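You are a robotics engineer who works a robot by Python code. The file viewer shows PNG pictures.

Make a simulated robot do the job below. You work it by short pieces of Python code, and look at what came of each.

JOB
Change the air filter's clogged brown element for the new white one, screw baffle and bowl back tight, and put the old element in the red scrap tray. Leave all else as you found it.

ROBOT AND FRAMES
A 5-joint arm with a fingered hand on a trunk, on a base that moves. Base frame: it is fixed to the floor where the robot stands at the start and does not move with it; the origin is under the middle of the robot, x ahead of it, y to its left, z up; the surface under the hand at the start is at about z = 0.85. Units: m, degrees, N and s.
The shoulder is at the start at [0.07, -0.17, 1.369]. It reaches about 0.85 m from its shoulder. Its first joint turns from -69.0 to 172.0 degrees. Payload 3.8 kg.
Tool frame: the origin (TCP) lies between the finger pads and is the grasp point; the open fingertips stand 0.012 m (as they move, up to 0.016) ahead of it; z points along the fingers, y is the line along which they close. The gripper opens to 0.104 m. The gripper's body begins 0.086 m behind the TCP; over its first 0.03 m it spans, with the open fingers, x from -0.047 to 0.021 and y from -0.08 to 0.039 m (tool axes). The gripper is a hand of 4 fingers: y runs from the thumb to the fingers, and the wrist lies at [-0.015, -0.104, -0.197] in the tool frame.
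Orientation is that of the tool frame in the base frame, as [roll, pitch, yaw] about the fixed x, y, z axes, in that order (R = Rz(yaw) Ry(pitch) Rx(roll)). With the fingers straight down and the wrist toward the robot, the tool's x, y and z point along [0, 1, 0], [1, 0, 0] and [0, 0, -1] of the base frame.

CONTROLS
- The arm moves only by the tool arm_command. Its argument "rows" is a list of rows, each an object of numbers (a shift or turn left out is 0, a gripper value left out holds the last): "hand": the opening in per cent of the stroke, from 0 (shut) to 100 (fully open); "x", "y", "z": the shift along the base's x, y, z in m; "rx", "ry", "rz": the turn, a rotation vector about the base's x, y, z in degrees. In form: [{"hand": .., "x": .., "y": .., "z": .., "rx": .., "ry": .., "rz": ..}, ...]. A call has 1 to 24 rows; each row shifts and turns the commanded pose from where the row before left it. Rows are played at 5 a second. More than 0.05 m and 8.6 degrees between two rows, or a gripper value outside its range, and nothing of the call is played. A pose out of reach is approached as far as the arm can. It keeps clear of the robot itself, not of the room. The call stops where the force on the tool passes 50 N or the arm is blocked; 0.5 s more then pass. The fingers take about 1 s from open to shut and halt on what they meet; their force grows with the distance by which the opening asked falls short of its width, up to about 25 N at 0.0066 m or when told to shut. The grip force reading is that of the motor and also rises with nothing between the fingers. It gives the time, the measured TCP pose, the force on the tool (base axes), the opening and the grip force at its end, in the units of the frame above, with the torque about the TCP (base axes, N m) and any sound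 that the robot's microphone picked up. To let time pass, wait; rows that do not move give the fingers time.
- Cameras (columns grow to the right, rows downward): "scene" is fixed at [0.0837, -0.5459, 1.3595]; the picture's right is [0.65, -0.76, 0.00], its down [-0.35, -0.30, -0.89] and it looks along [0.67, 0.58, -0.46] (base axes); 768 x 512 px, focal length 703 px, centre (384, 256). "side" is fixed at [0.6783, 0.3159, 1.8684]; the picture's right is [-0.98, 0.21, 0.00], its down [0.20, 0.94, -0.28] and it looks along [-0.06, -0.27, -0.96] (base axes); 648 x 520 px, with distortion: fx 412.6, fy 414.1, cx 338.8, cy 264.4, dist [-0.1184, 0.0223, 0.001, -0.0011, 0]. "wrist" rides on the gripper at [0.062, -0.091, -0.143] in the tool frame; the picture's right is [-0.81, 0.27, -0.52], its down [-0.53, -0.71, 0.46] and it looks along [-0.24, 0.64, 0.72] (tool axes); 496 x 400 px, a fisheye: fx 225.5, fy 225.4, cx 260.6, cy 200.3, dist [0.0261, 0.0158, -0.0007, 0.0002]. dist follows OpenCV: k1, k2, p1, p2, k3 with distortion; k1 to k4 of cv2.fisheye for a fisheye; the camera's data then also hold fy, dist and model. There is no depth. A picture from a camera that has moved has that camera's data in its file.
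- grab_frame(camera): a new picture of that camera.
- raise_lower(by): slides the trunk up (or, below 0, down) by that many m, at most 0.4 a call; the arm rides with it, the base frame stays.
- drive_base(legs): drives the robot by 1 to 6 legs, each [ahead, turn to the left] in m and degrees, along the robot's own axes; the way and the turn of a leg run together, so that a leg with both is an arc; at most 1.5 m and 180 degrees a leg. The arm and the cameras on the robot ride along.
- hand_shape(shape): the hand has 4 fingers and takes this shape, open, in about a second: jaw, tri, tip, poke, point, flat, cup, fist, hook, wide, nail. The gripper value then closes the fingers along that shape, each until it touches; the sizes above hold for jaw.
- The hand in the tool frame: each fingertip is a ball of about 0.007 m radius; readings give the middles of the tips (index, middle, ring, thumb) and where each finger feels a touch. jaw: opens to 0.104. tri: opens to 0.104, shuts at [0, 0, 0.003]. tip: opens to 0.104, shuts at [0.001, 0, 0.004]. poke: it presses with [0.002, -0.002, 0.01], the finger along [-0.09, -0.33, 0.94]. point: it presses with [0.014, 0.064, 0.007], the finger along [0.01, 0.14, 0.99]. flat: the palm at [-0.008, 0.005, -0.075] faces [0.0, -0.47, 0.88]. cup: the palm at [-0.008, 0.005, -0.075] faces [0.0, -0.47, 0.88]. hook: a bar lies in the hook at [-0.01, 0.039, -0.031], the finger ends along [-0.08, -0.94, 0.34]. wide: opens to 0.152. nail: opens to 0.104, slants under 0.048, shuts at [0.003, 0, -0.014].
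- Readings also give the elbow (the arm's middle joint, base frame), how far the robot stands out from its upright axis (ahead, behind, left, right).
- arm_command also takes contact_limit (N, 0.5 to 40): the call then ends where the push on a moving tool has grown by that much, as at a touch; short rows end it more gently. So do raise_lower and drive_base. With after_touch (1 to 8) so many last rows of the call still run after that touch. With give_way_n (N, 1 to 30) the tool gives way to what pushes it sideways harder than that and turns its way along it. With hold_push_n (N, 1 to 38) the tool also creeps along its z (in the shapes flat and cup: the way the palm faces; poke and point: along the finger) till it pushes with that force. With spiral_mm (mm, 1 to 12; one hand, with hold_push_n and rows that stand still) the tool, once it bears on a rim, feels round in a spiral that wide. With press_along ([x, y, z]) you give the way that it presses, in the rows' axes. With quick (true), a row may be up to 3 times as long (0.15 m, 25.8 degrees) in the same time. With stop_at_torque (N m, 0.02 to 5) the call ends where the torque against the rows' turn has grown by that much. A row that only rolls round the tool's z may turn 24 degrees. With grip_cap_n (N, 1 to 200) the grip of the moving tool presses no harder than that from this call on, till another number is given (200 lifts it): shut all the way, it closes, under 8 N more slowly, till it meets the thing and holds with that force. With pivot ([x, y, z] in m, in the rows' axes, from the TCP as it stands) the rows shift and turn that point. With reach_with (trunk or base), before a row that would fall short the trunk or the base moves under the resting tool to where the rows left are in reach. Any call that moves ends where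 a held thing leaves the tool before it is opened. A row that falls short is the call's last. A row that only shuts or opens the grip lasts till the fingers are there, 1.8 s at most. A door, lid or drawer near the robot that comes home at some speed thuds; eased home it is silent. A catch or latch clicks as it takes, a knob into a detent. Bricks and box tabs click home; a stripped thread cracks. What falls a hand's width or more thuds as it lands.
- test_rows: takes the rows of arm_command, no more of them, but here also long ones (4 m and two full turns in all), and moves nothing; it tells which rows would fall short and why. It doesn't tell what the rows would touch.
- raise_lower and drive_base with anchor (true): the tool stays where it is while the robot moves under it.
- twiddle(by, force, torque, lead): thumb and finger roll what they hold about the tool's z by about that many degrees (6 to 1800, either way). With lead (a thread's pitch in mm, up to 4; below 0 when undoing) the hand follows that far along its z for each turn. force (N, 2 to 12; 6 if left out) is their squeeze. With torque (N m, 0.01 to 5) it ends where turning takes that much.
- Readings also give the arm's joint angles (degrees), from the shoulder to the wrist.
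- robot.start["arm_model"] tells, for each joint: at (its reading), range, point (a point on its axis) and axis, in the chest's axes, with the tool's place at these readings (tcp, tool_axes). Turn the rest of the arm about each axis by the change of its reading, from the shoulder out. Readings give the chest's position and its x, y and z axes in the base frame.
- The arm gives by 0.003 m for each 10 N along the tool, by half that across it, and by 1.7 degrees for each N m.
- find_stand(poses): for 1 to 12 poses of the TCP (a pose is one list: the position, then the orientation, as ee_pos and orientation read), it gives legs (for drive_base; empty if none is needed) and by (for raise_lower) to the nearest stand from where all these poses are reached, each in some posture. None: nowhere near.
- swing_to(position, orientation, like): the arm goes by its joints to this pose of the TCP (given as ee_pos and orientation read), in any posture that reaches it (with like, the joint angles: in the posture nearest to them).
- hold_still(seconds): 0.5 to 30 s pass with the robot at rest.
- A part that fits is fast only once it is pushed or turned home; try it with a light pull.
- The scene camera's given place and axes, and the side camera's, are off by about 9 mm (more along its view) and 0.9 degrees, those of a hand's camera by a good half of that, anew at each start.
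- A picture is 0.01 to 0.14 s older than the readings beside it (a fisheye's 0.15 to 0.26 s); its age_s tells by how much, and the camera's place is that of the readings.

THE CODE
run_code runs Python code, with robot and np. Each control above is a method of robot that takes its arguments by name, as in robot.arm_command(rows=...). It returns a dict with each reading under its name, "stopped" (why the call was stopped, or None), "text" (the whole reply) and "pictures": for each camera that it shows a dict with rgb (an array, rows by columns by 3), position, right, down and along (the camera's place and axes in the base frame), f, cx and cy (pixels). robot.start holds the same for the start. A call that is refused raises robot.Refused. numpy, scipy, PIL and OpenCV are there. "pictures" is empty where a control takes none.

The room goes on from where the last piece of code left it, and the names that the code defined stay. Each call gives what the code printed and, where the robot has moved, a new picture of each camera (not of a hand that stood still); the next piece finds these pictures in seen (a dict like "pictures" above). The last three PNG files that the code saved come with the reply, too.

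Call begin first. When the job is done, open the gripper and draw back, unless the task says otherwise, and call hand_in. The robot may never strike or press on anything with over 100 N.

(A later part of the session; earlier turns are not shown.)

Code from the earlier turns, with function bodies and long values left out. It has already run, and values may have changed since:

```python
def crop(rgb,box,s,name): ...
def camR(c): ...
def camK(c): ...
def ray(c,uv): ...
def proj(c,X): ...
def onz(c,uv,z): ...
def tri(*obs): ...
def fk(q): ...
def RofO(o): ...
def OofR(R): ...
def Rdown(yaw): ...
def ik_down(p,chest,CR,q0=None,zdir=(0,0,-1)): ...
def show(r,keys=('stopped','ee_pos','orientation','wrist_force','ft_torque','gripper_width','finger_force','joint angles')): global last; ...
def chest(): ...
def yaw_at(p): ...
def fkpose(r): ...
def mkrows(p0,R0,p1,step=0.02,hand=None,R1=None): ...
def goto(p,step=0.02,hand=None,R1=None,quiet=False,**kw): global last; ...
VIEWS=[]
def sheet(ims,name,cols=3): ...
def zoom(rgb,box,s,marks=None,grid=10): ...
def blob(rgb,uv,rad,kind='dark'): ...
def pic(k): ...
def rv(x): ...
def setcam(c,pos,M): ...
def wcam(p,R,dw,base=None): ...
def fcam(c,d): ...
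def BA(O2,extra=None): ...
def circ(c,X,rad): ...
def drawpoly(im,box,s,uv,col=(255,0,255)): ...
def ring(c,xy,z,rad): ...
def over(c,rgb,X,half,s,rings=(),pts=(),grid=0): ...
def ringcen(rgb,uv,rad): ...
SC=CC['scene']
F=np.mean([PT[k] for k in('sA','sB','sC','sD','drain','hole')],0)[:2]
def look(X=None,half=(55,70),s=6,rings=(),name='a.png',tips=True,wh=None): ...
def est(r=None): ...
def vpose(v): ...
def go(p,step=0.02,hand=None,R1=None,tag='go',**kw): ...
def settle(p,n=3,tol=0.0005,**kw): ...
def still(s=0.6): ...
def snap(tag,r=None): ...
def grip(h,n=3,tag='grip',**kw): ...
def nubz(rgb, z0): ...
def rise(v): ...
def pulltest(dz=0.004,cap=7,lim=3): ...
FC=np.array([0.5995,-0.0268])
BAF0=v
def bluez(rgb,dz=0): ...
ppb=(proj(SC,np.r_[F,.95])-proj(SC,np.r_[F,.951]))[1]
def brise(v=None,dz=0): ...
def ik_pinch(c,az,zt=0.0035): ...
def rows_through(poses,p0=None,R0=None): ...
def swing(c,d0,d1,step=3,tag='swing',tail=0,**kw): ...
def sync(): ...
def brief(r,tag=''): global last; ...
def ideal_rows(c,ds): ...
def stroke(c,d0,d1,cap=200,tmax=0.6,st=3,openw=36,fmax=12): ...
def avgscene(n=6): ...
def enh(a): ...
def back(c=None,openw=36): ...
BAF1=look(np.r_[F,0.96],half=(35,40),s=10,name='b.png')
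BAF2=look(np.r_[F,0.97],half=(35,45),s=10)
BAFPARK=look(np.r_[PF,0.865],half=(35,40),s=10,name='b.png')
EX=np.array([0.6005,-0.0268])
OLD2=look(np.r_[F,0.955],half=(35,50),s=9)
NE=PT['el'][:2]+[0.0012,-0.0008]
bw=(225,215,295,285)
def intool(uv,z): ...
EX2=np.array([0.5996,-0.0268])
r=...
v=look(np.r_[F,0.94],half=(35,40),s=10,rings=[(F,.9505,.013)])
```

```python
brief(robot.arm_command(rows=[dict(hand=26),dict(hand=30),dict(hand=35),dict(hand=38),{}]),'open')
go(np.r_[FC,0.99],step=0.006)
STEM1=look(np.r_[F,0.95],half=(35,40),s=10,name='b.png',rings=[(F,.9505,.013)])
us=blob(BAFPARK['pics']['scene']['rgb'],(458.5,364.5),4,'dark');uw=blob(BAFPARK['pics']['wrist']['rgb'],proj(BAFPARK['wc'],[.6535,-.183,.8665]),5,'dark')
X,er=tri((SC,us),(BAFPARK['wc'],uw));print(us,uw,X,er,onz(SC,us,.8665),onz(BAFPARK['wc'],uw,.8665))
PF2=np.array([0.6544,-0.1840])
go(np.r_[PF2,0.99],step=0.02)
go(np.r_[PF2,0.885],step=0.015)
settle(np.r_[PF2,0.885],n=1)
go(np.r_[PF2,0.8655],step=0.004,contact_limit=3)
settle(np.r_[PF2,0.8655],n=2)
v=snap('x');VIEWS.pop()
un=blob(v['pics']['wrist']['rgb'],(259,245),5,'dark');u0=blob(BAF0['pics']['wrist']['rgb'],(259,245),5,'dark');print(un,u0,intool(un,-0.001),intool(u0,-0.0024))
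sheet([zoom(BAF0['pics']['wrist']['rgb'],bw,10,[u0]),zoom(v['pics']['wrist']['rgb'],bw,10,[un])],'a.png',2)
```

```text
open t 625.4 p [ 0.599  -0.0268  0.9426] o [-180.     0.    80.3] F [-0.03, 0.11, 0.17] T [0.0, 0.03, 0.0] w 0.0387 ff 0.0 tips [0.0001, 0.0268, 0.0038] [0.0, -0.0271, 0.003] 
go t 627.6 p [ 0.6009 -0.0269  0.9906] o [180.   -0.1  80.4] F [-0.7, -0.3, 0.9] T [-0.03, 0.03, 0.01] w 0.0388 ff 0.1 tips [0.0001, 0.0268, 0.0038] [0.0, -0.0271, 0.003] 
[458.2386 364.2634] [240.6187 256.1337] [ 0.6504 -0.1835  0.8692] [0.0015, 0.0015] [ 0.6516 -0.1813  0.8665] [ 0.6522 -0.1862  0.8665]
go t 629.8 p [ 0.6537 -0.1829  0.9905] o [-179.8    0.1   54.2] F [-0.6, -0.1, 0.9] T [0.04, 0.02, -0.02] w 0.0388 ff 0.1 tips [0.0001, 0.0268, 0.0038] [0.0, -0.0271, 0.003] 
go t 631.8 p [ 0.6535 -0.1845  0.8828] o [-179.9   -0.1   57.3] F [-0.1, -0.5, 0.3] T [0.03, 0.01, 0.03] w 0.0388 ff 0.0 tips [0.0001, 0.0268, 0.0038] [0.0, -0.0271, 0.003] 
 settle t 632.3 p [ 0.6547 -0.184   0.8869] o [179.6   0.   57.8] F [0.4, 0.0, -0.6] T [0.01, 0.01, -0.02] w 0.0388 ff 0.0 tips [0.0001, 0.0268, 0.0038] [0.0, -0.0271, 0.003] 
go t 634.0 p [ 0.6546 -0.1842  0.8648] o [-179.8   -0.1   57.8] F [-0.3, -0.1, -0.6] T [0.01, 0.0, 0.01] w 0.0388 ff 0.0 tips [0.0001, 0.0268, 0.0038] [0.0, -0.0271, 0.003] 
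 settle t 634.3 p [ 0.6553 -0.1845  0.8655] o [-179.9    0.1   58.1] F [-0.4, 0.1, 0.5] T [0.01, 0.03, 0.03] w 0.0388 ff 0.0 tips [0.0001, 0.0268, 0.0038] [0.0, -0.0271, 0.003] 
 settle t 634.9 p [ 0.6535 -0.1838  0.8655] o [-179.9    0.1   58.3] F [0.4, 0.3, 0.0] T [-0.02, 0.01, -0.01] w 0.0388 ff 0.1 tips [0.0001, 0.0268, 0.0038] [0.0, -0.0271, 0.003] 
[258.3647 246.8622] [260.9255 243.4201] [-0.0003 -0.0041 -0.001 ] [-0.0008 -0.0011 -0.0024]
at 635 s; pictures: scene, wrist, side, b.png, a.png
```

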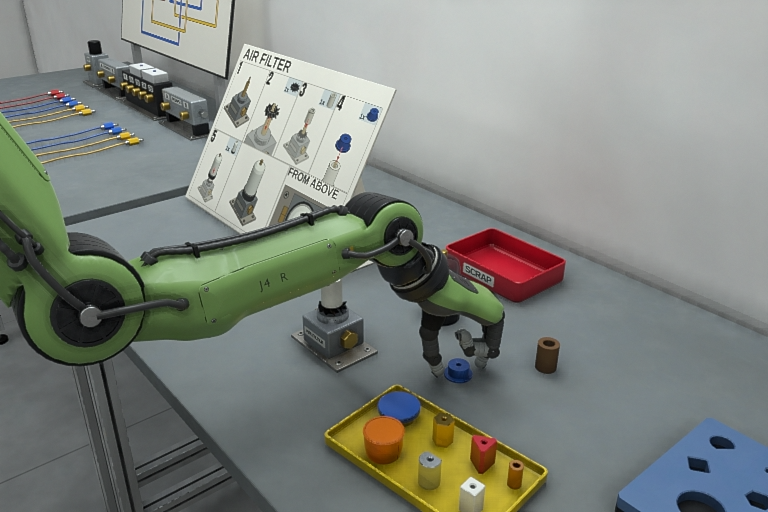

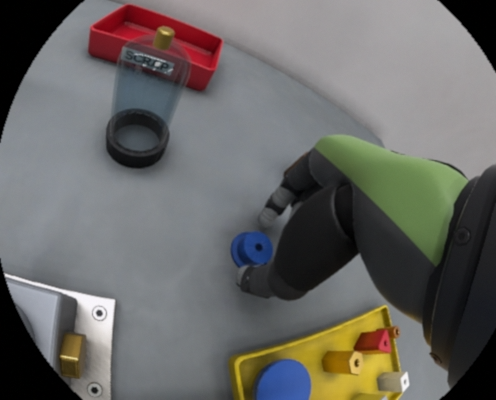

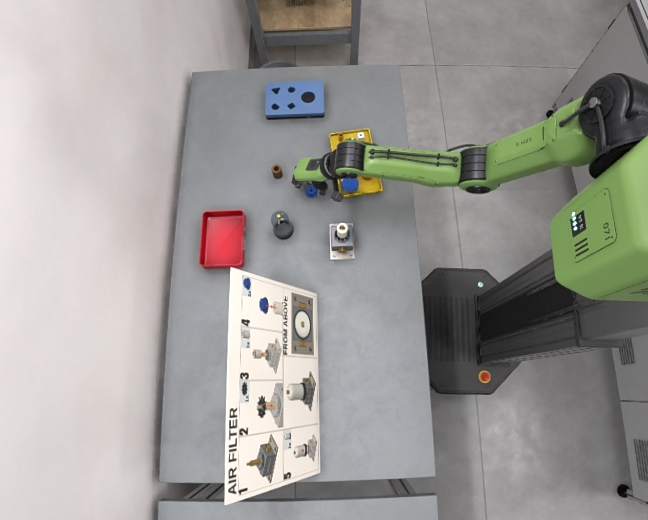

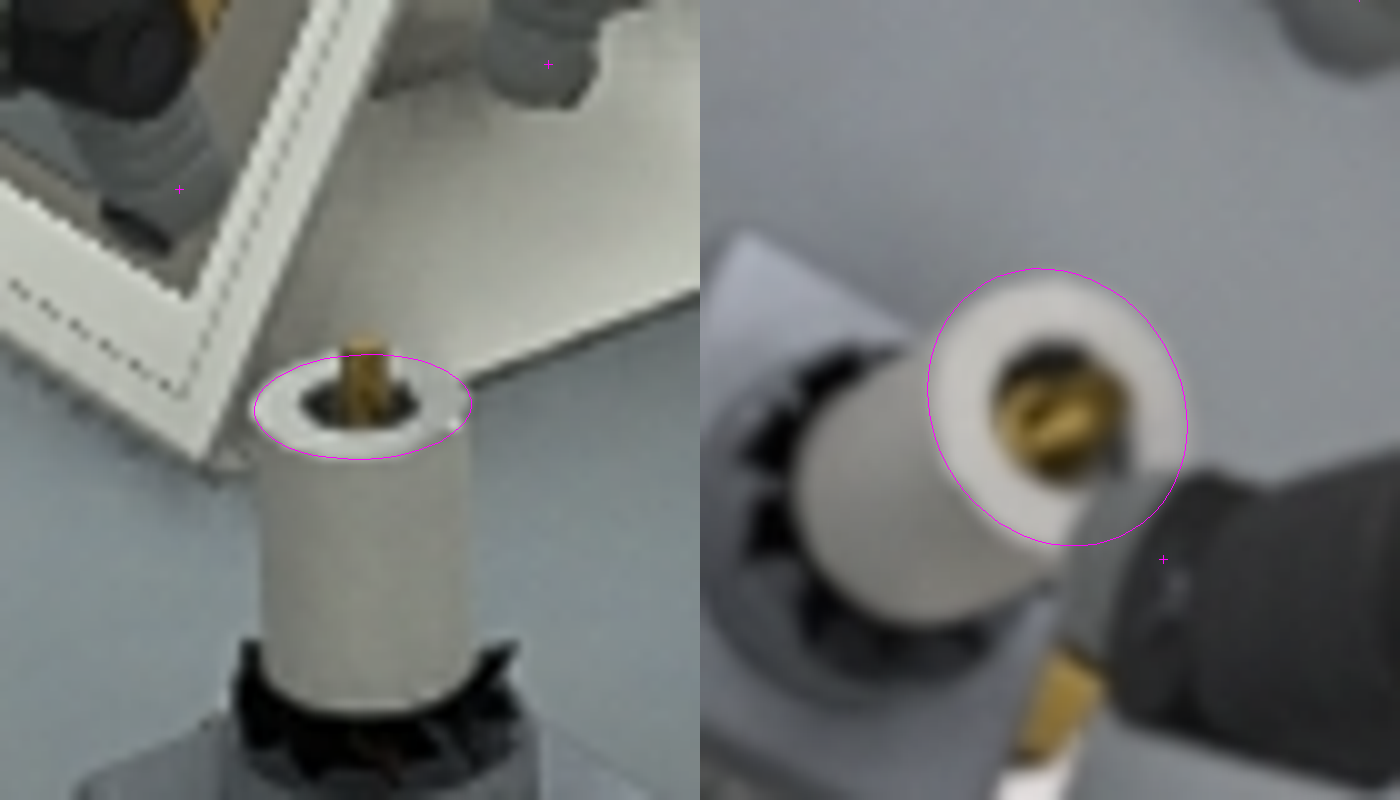

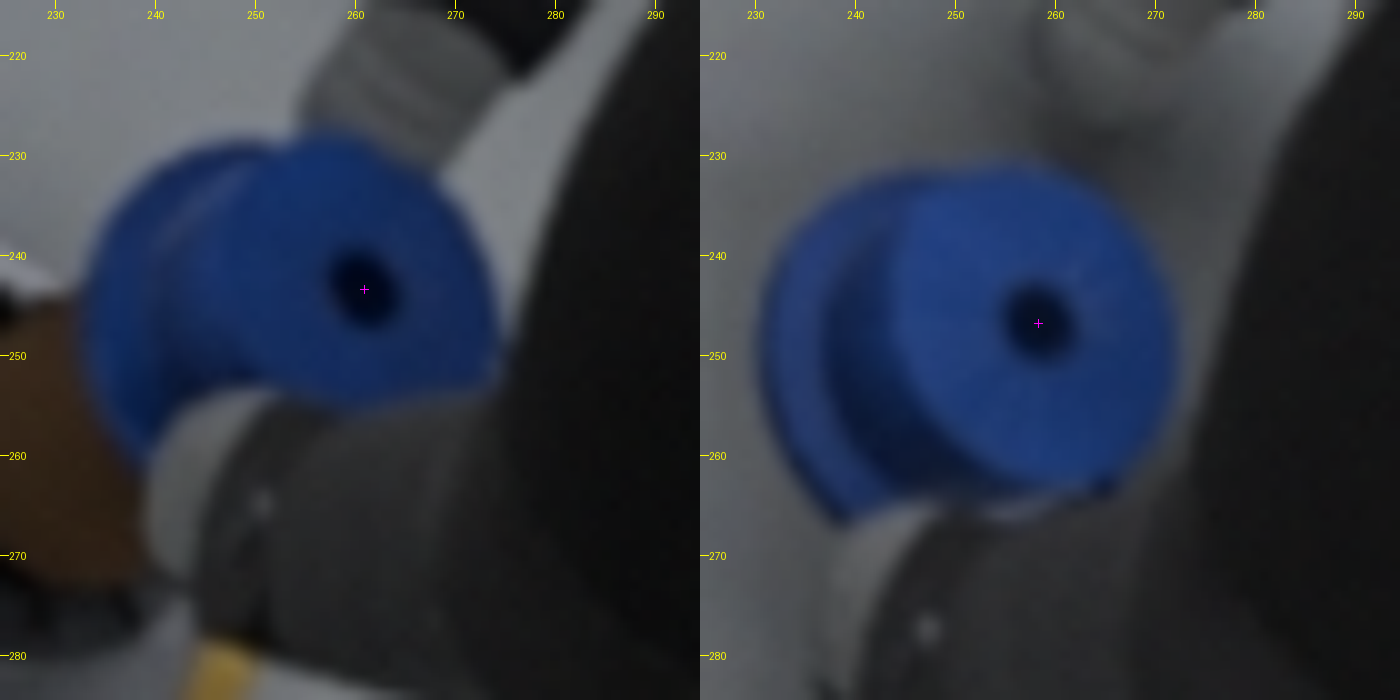

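```python
def nudge(d,tag='nudge',**kw):
    return brief(robot.arm_command(rows=[dict(x=float(d[0]),y=float(d[1]),z=float(d[2])),{},{}],**kw),tag)
R=est()[1];nudge(R@np.array([0.0004,-0.0023,0.0005]))
grip(30,n=1)
grip(0,grip_cap_n=6)
p=est()[0]
go(np.r_[p[:2],0.90],step=0.005)
go(np.r_[p[:2],0.99],step=0.015)
go(np.r_[EX2,0.99],step=0.015)
settle(np.r_[0.5998,-0.027,0.981],n=2)
still()
v=look(np.r_[F,0.96],half=(35,40),s=10)
def holes(v):
    p,R=v['pose']
    uw=blob(v['pics']['wrist']['rgb'],(260,244.5),5,'dark')
    us=blob(v['pics']['scene']['rgb'],proj(SC,p+[0,0,0.002]),3.5,'dark')
    return uw,us
for nm,vv in (('ref',BAF0),('b1',BAF1),('b2',BAF2),('now',v)):
    uw,us=holes(vv);X,er=tri((SC,us),(vv['wc'],uw));print(nm,vv['pose'][0],uw,us,X,er,'scene dx px',us[0]-proj(SC,np.r_[F,X[2]])[0])
```

```text
nudge t 635.8 p [ 0.6521 -0.1816  0.8652] o [-180.    -0.    58.3] F [-0.22, -0.31, -0.37] T [0.0, 0.01, 0.0] w 0.0388 ff 0.0 tips [0.0001, 0.0268, 0.0038] [0.0, -0.0271, 0.003] 
grip t 636.9 p [ 0.6519 -0.1824  0.8654] o [-180.     0.    58.3] F [-0.06, -0.06, 0.09] T [-0.02, -0.02, -0.03] w 0.0311 ff 0.0 tips [0.0007, 0.0229, 0.0036] [0.0001, -0.0235, 0.0037] 
grip t 638.8 p [ 0.6519 -0.1824  0.8653] o [-180.     0.    58.3] F [0.0, 0.03, -0.02] T [0.01, 0.0, 0.0] w 0.0209 ff 6.6 tips [-0.0002, 0.017, 0.004] [-0.0016, -0.0176, 0.0031] 
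     >> touch: [[-0.0004, 0.0128, 0.0039], -, -, [0.0003, -0.0128, 0.0024]]
go t 640.6 p [ 0.6522 -0.1826  0.8994] o [-179.9    0.    57.2] F [-0.9, 0.1, -0.4] T [-0.01, 0.0, 0.01] w 0.0209 ff 6.3 tips [-0.0002, 0.017, 0.004] [-0.0016, -0.0176, 0.0031] 
     >> touch: [[0.0001, 0.0117, 0.0039], -, -, [-0.0001, -0.0122, 0.0028]]
go t 642.4 p [ 0.6524 -0.182   0.9896] o [179.7  -0.1  54.4] F [0.8, -0.3, 0.1] T [-0.02, 0.05, -0.01] w 0.0209 ff 6.3 tips [-0.0002, 0.017, 0.004] [-0.0016, -0.0176, 0.0031] 
     >> touch: [[-0.0003, 0.0111, 0.0045], -, -, [-0.0001, -0.0131, 0.0035]]
go t 645.0 p [ 0.5994 -0.0273  0.9907] o [179.9   0.1  80.6] F [0.4, 0.3, -0.8] T [-0.02, 0.02, 0.02] w 0.0209 ff 5.2 tips [-0.0002, 0.017, 0.004] [-0.0016, -0.0176, 0.0031] 
     >> touch: [[-0.0003, 0.0114, 0.0043], -, -, [-0.0009, -0.0127, 0.003]]
 settle t 645.5 p [ 0.5989 -0.0273  0.9809] o [179.9   0.   80.6] F [-0.4, -0.2, 0.3] T [-0.01, 0.0, -0.02] w 0.0209 ff 5.7 tips [-0.0002, 0.017, 0.004] [-0.0016, -0.0176, 0.0031] 
     >> touch: [[0.0002, 0.0116, 0.0044], -, -, [-0.0002, -0.0125, 0.0037]]
 settle t 646.1 p [ 0.6006 -0.0272  0.9806] o [179.9  -0.   80.6] F [1.2, -0.6, -0.6] T [0.0, 0.01, -0.03] w 0.0209 ff 6.1 tips [-0.0002, 0.017, 0.004] [-0.0016, -0.0176, 0.0031] 
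     >> touch: [[0.0003, 0.0124, 0.0035], -, -, [-0.0001, -0.0132, 0.003]]
still t 646.7 p [ 0.6007 -0.0272  0.9806] o [179.9  -0.   80.6] F [0.02, 0.0, -0.23] T [-0.02, -0.02, 0.01] w 0.0209 ff 6.3 tips [-0.0002, 0.017, 0.004] [-0.0016, -0.0176, 0.0031] 
     >> touch: [[-0.0005, 0.0124, 0.0041], -, -, [0.0, -0.0129, 0.0034]]
ref [ 0.5986 -0.0273  0.9631] [260.9255 243.4201] [330.8477 266.208 ] [ 0.5976 -0.028   0.9657] [0.0003, 0.0003] scene dx px 0.4397417454916308
b1 [ 0.6008 -0.0276  0.9807] [259.0836 245.1927] [329.7364 253.7908] [ 0.5978 -0.0272  0.9823] [0.0001, 0.0001] scene dx px -0.23683386170540643
b2 [ 0.5989 -0.0267  1.0011] [258.8235 246.4023] [327.5328 239.    ] [ 0.5953 -0.0267  1.0023] [0.0001, 0.0001] scene dx px -1.9077306537453183
now [ 0.6007 -0.0272  0.9806] [260.1051 244.4212] [330.2914 252.9136] [ 0.5984 -0.0273  0.9831] [0.0001, 0.0001] scene dx px 0.33905327097585314
at 647 s; pictures: scene, wrist, side, a.png
```

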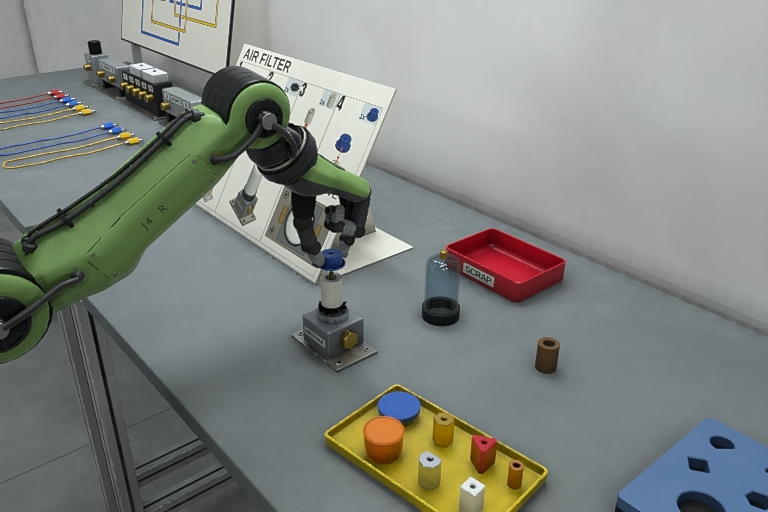

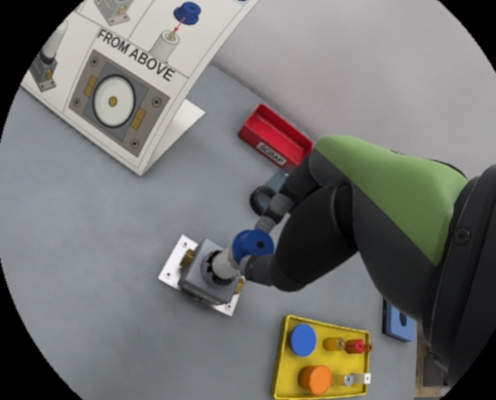

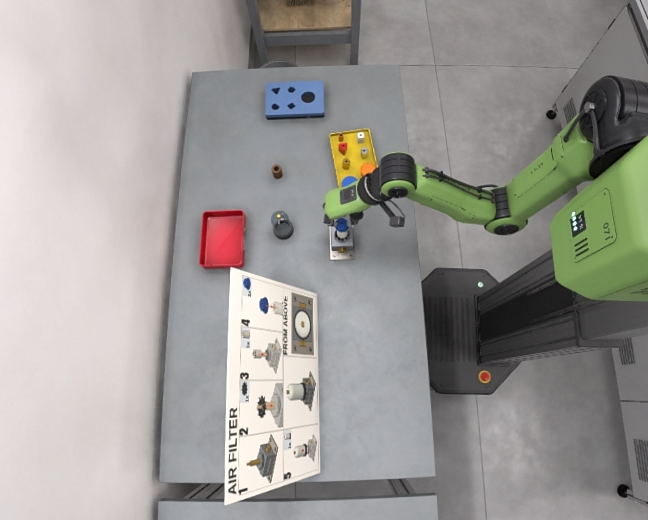

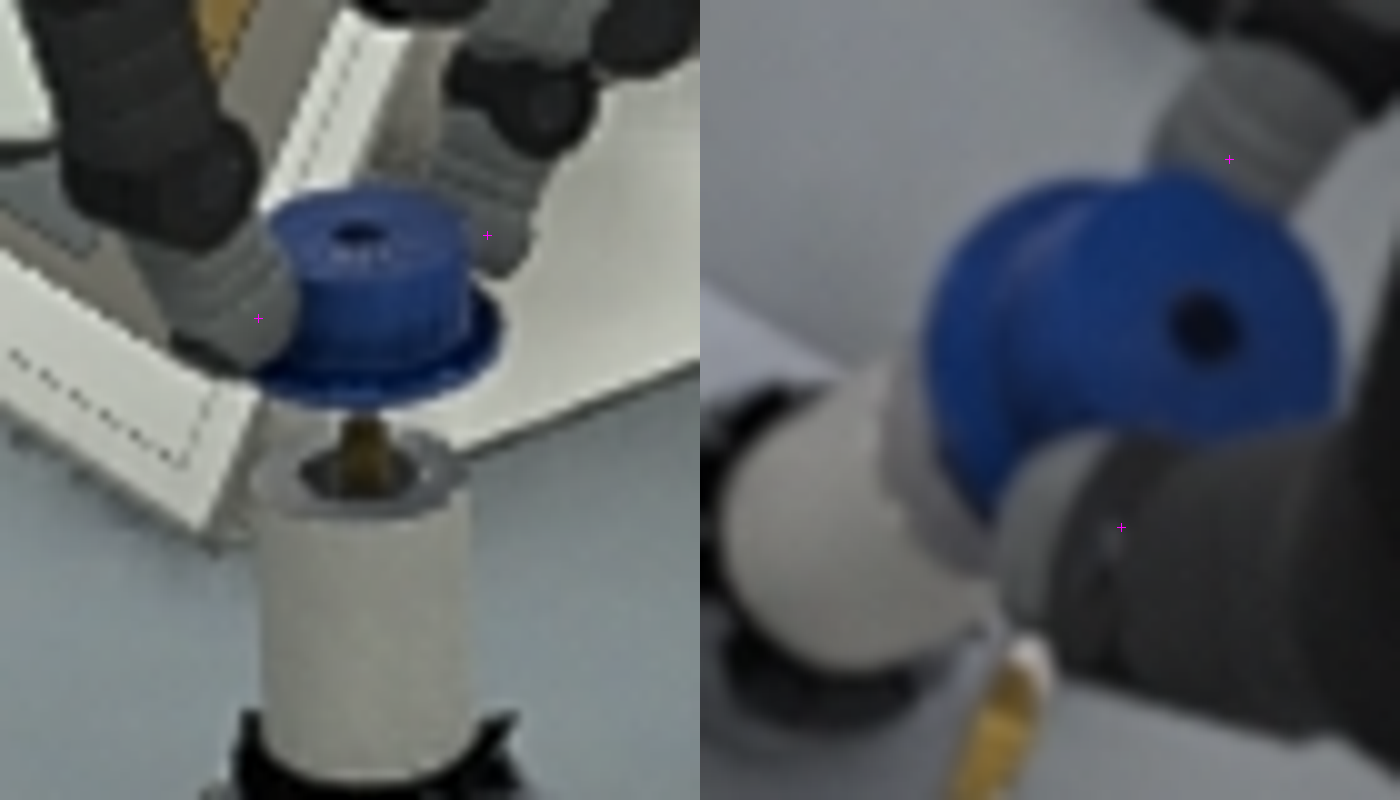

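```python
r=go(np.r_[0.5998,-0.0272,0.975],step=0.001,contact_limit=2)
v=look(np.r_[F,0.96],half=(35,40),s=10,name='b.png');uw,us=holes(v);print(tri((SC,us),(v['wc'],uw)))
if not r['stopped']:
    r=brief(robot.arm_command(rows=[dict(z=-0.0008)]*16,contact_limit=2.5),'down')
still()
v=look(np.r_[F,0.96],half=(35,40),s=10);uw,us=holes(v);print(tri((SC,us),(v['wc'],uw)),brise(v,0.003))
```

```text
go t 648.2 p [ 0.6008 -0.0268  0.976 ] o [179.9  -0.   80.6] F [-0.4, -0.2, -0.7] T [-0.03, 0.01, 0.02] w 0.0209 ff 5.9 tips [-0.0002, 0.017, 0.004] [-0.0016, -0.0176, 0.0031] 
     >> touch: [[-0.0004, 0.0119, 0.004], -, -, [0.0003, -0.013, 0.0032]]
(array([ 0.5986, -0.0269,  0.9783]), [0.0001, 0.0001])
down t 650.9 p [ 0.6002 -0.0262  0.967 ] o [179.9  -0.   80.6] F [-1.5, -0.7, -0.1] T [0.04, 0.0, 0.03] w 0.0228 ff 6.3 tips [-0.0002, 0.017, 0.004] [-0.001, -0.0179, 0.0024] STOP stopped in row 11: the force on the tool changed by as much as was asked; the commanded pose now lies on the row's line, as far along as the tool got
     >> touch: [[0.0002, 0.0124, 0.0044], -, -, [-0.0004, -0.0118, 0.0023]]
still t 651.5 p [ 0.6002 -0.0262  0.967 ] o [179.9  -0.   80.6] F [-1.33, -1.9, -0.27] T [0.03, -0.03, 0.0] w 0.0228 ff 6.0 tips [-0.0002, 0.017, 0.004] [-0.001, -0.0179, 0.0024] 
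     >> touch: [[0.0001, 0.0123, 0.0035], -, -, [0.0004, -0.0128, 0.0023]]
(array([ 0.5984, -0.0272,  0.9691]), [0.0001, 0.0001]) 3.72
at 651 s; pictures: scene, wrist, side, b.png, a.png
```

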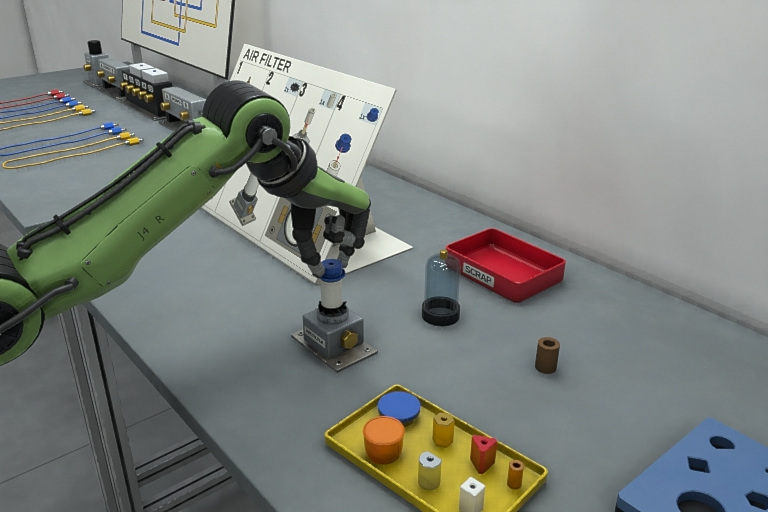

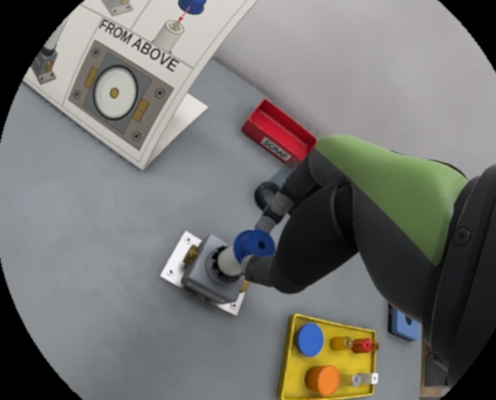

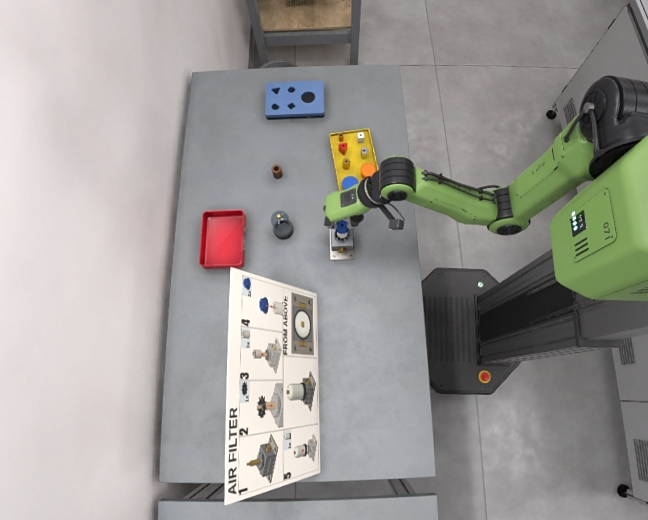

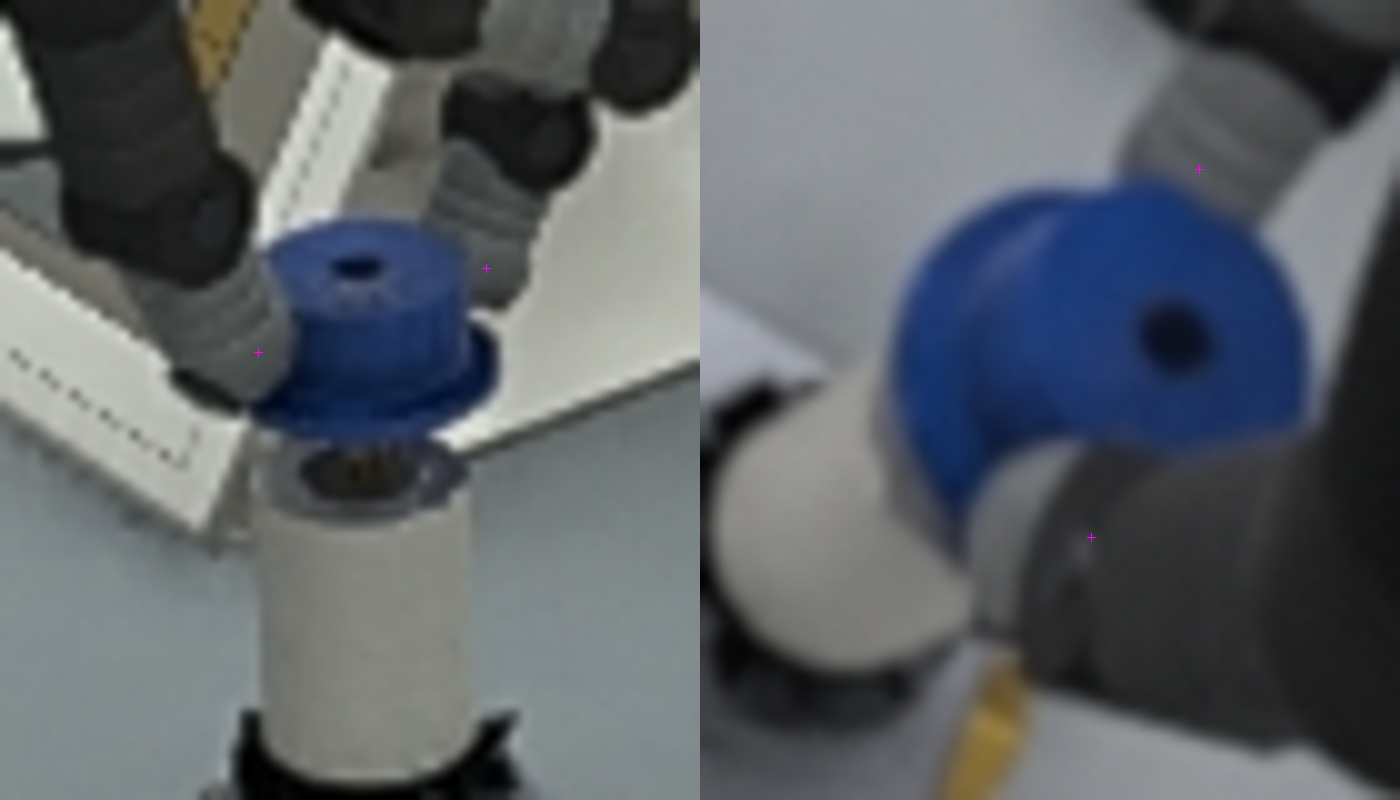

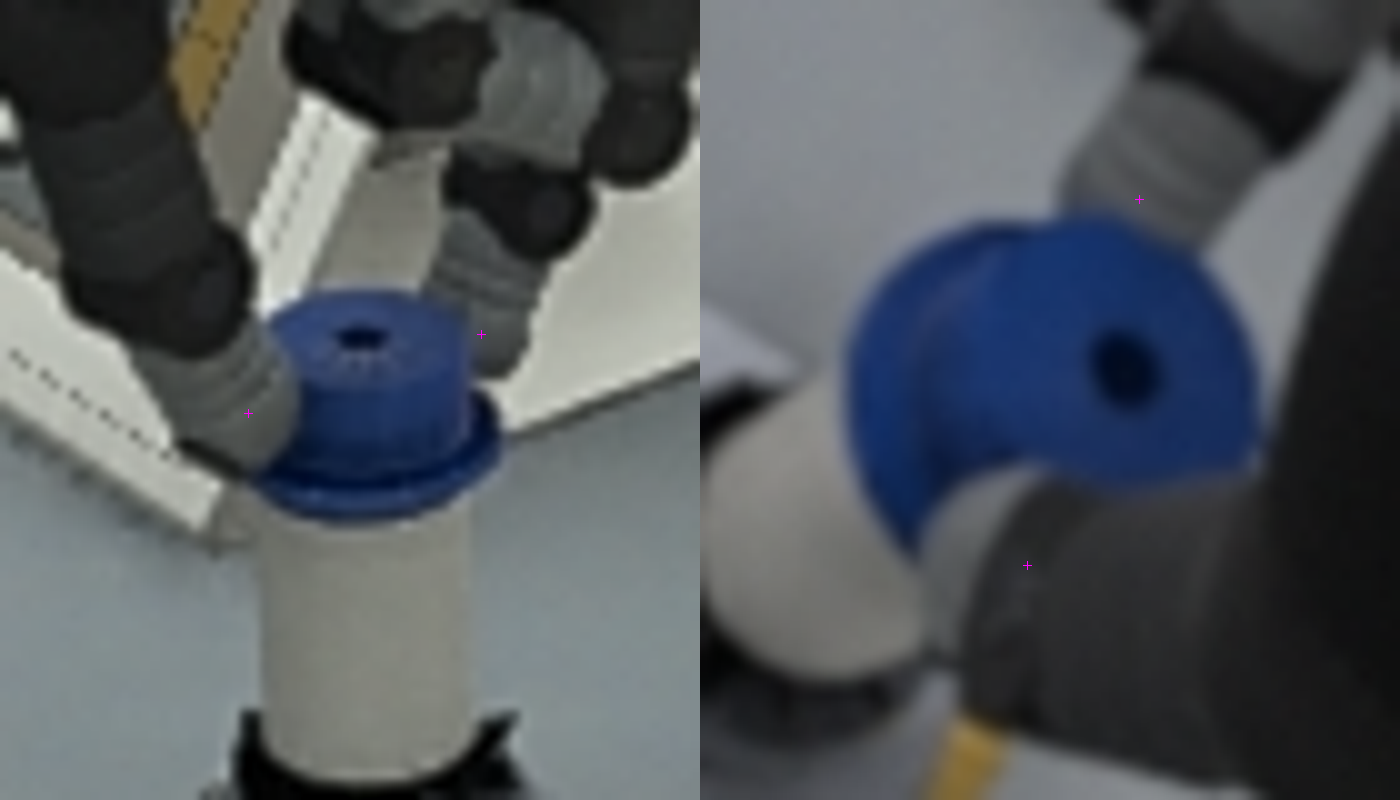

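```python
nudge([-0.0005,-0.0009,-0.0006])
still()
r=brief(robot.twiddle(by=180,force=4),'screw');BT2=r['fingers rolled']
v=look(np.r_[F,0.96],half=(35,40),s=10);uw,us=holes(v);print(tri((SC,us),(v['wc'],uw)),brise(v,0.003))
```

```text
nudge t 652.1 p [ 0.5999 -0.0268  0.9669] o [179.8   0.   80.5] F [-0.87, -1.48, -0.33] T [0.01, -0.03, 0.02] w 0.0223 ff 6.0 tips [-0.0002, 0.017, 0.004] [0.0004, -0.0177, 0.0022] 
     >> touch: [[-0.0004, 0.0116, 0.0039], -, -, [0.0005, -0.0117, 0.0015]]
still t 652.7 p [ 0.5996 -0.0267  0.9664] o [180.    0.   80.6] F [-0.54, -1.05, -0.34] T [0.02, 0.0, -0.01] w 0.0223 ff 5.6 tips [-0.0002, 0.017, 0.004] [0.0004, -0.0177, 0.0022] 
     >> touch: [[-0.0002, 0.0119, 0.0039], -, -, [0.0, -0.012, 0.0019]]
screw t 665.5 p [ 0.5996 -0.0267  0.9668] o [179.9   0.1  80.5] F [-0.3, -0.5, 0.0] T [-0.02, 0.0, 0.03] w 0.0267 ff 0.1 tips [0.008, 0.0202, 0.0046] [-0.0081, -0.0207, 0.0014] 
     >> fingers rolled: 181.0
     >> strokes: 6
(array([ 0.5979, -0.0277,  0.9686]), [0.0002, 0.0002]) 3.31
at 665 s; pictures: scene, wrist, side, a.png
```

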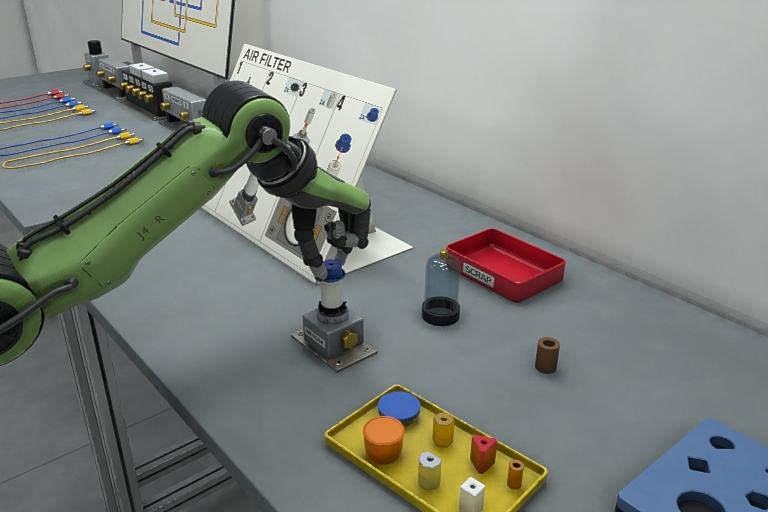

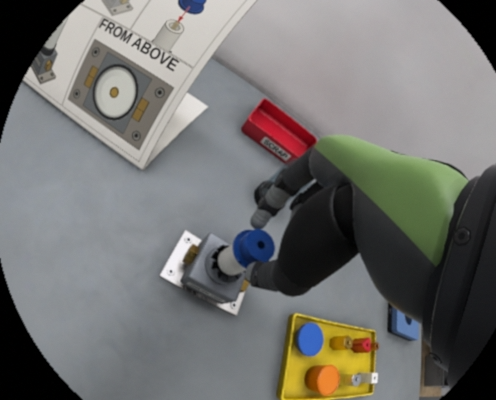

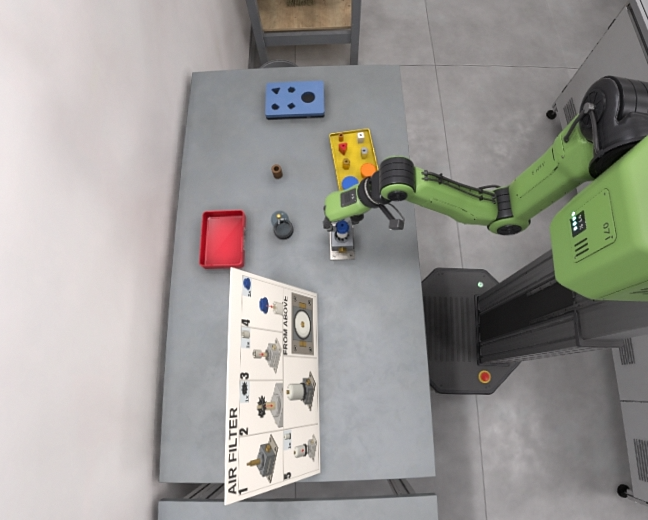

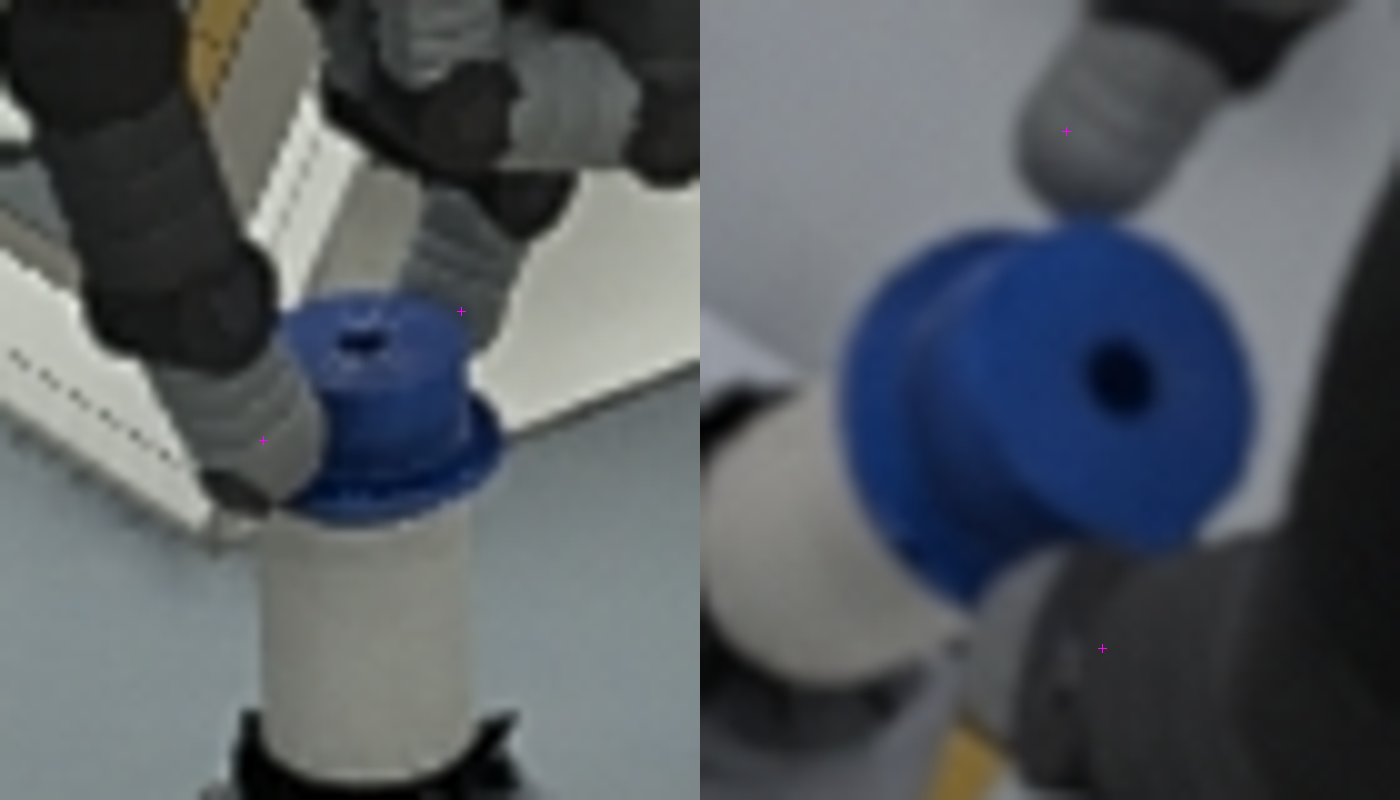

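```python
def holeh():
    rgb=robot.grab_frame(camera='scene')['pictures']['scene']['rgb']
    u=blob(rgb,(330.7,264.5),3.5,'dark');return round((266.15-u[1])/ppb,2),round(u[0],2)
print(holeh())
for i in range(3):
    h=holeh()[0]
    grip(31,n=1,tag='  open')
    go(np.r_[0.5993,-0.0272,0.9635+(h-0.4)/1000],tag='follow')
    r=brief(robot.twiddle(by=240,force=4),'screw');BT2+=r['fingers rolled'];print('BT2',BT2,holeh())
    if r['stopped']: break
v=look(np.r_[F,0.96],half=(35,40),s=10)
```

```text
(np.float64(3.05), np.float64(330.69))
  open t 666.0 p [ 0.5996 -0.0267  0.9668] o [179.9   0.1  80.5] F [-0.18, 0.01, 0.19] T [-0.01, -0.02, 0.01] w 0.0317 ff 0.1 tips [0.0, 0.024, 0.004] [-0.0007, -0.0238, 0.0034] 
follow t 666.7 p [ 0.5989 -0.0274  0.9659] o [-179.7   -0.1   80.4] F [0.4, -0.3, -0.1] T [0.02, 0.0, 0.04] w 0.0315 ff 0.0 tips [0.0, 0.024, 0.004] [-0.0007, -0.0238, 0.0034] 
screw t 683.6 p [ 0.5992 -0.0274  0.9659] o [-179.8   -0.    80.5] F [1.4, -0.48, 0.3] T [0.02, 0.03, -0.01] w 0.0268 ff 0.0 tips [0.0063, 0.0208, 0.0053] [-0.0056, -0.0214, 0.0024] 
     >> fingers rolled: 238.0
     >> strokes: 7
BT2 419.0 (np.float64(2.27), np.float64(330.6))
  open t 684.3 p [ 0.5992 -0.0275  0.9659] o [-179.8   -0.    80.5] F [-0.08, 0.09, -0.02] T [0.02, -0.02, 0.02] w 0.029 ff 0.1 tips [0.0002, 0.0233, 0.0056] [0.0002, -0.0236, 0.0019] 
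follow t 684.6 p [ 0.5992 -0.0275  0.9659] o [-179.8   -0.    80.5] F [-0.2, 0.2, 1.2] T [0.01, -0.01, 0.0] w 0.029 ff 0.0 tips [0.0002, 0.0233, 0.0056] [0.0002, -0.0236, 0.0019] 
screw t 701.3 p [ 0.5993 -0.0276  0.9654] o [-179.8   -0.    80.5] F [1.59, -0.58, 0.59] T [0.03, 0.02, 0.02] w 0.0277 ff 0.0 tips [0.0062, 0.021, 0.0033] [-0.006, -0.0206, 0.0033] 
     >> fingers rolled: 239.0
     >> strokes: 7
BT2 658.0 (np.float64(1.24), np.float64(330.69))
  open t 701.8 p [ 0.5997 -0.0278  0.9659] o [-179.8   -0.    80.5] F [0.32, -0.24, 0.08] T [0.04, 0.03, 0.0] w 0.03 ff 0.0 tips [0.0001, 0.0233, 0.0045] [-0.0007, -0.0232, 0.0024] 
follow t 702.3 p [ 0.5988 -0.0267  0.9639] o [-179.8   -0.1   80.5] F [-1.4, -0.3, -0.3] T [-0.01, 0.03, 0.03] w 0.0301 ff 0.0 tips [0.0001, 0.0233, 0.0045] [-0.0007, -0.0232, 0.0024] 
screw t 719.3 p [ 0.5988 -0.0266  0.9639] o [-179.8   -0.1   80.5] F [1.85, -0.14, 0.1] T [-0.02, 0.0, 0.0] w 0.0292 ff 0.1 tips [0.0058, 0.0212, 0.0038] [-0.0063, -0.0214, 0.0031] 
     >> fingers rolled: 239.0
     >> strokes: 7
BT2 897.0 (np.float64(0.19), np.float64(330.81))
at 719 s; pictures: scene, wrist, side, a.png
```

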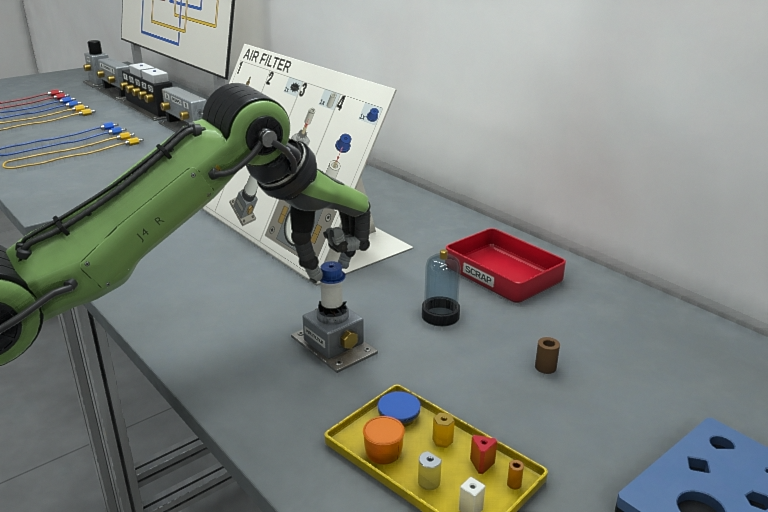

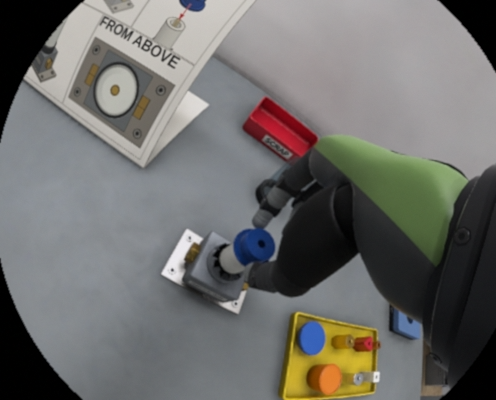

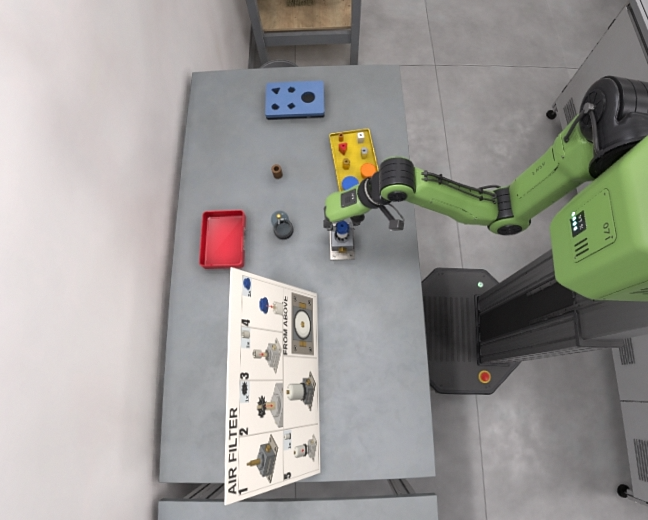

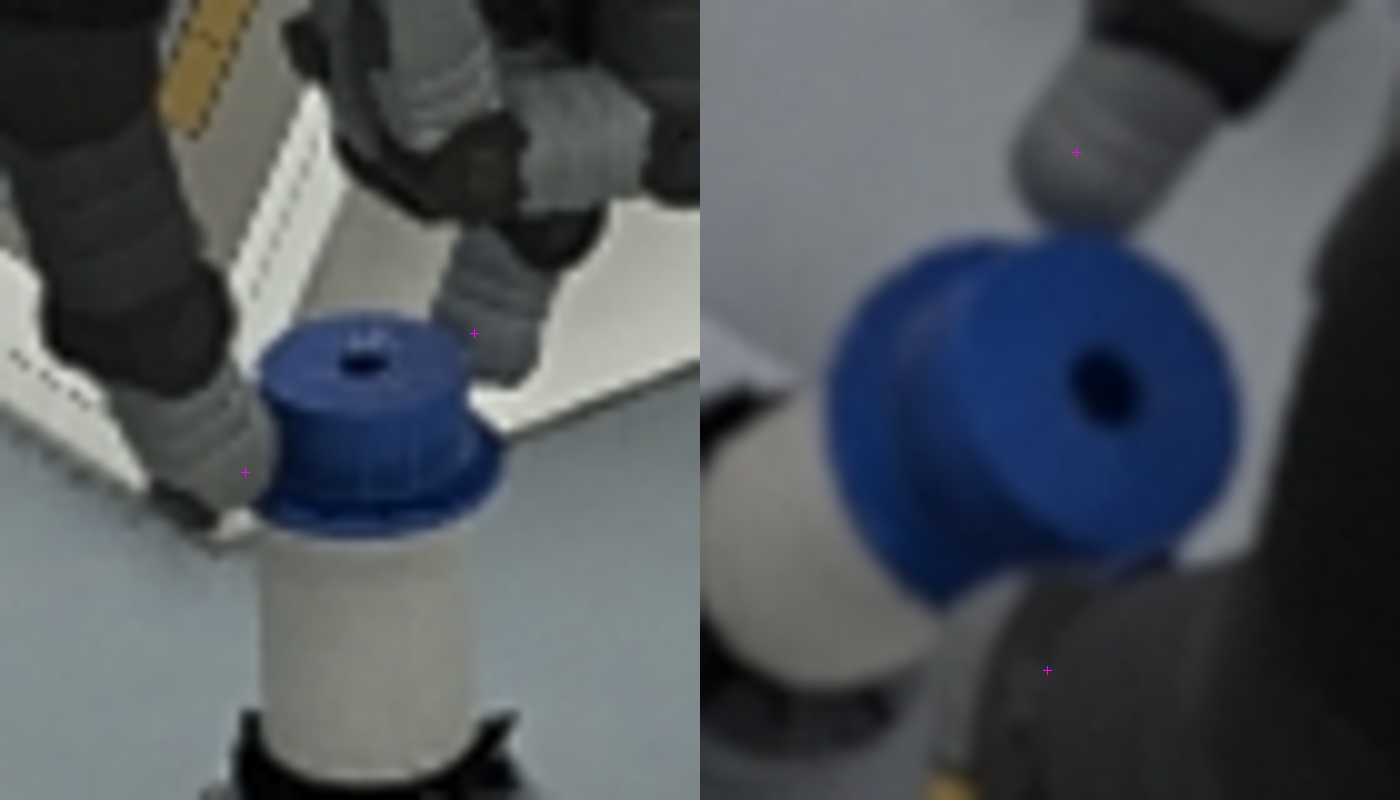

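```python
grip(31,n=1,tag='  open',grip_cap_n=200)
nudge([0.0007,-0.0003,-0.0003])
r=brief(robot.twiddle(by=240,force=8),'snug');BT2+=r['fingers rolled'];print('BT2',BT2,holeh())
v=look(np.r_[F,0.96],half=(35,40),s=10)
```

```text
open t 719.8 p [ 0.5993 -0.0268  0.9644] o [-179.8   -0.1   80.5] F [0.0, 0.15, -0.16] T [-0.01, -0.01, -0.01] w 0.0309 ff 0.0 tips [0.0005, 0.0231, 0.0032] [0.0001, -0.0239, 0.0028] 
nudge t 720.5 p [ 0.5987 -0.0268  0.9631] o [-179.7   -0.1   80.6] F [-0.1, -0.05, 0.18] T [0.01, 0.01, -0.02] w 0.0311 ff 0.1 tips [0.0005, 0.0231, 0.0032] [0.0001, -0.0239, 0.0028] 
snug t 731.7 p [ 0.5988 -0.0265  0.963 ] o [179.9  -0.   80.4] F [1.1, -0.24, 0.1] T [0.02, 0.01, 0.01] w 0.0313 ff 0.0 tips [0.0005, 0.0214, 0.0039] [0.001, -0.0235, 0.0034] STOP it turns too hard, or the strokes slip, at about 0.19 N m
     >> fingers rolled: 152.0
     >> strokes: 4
BT2 1049.0 (np.float64(0.03), np.float64(330.74))
at 732 s; pictures: scene, wrist, side, a.png
```

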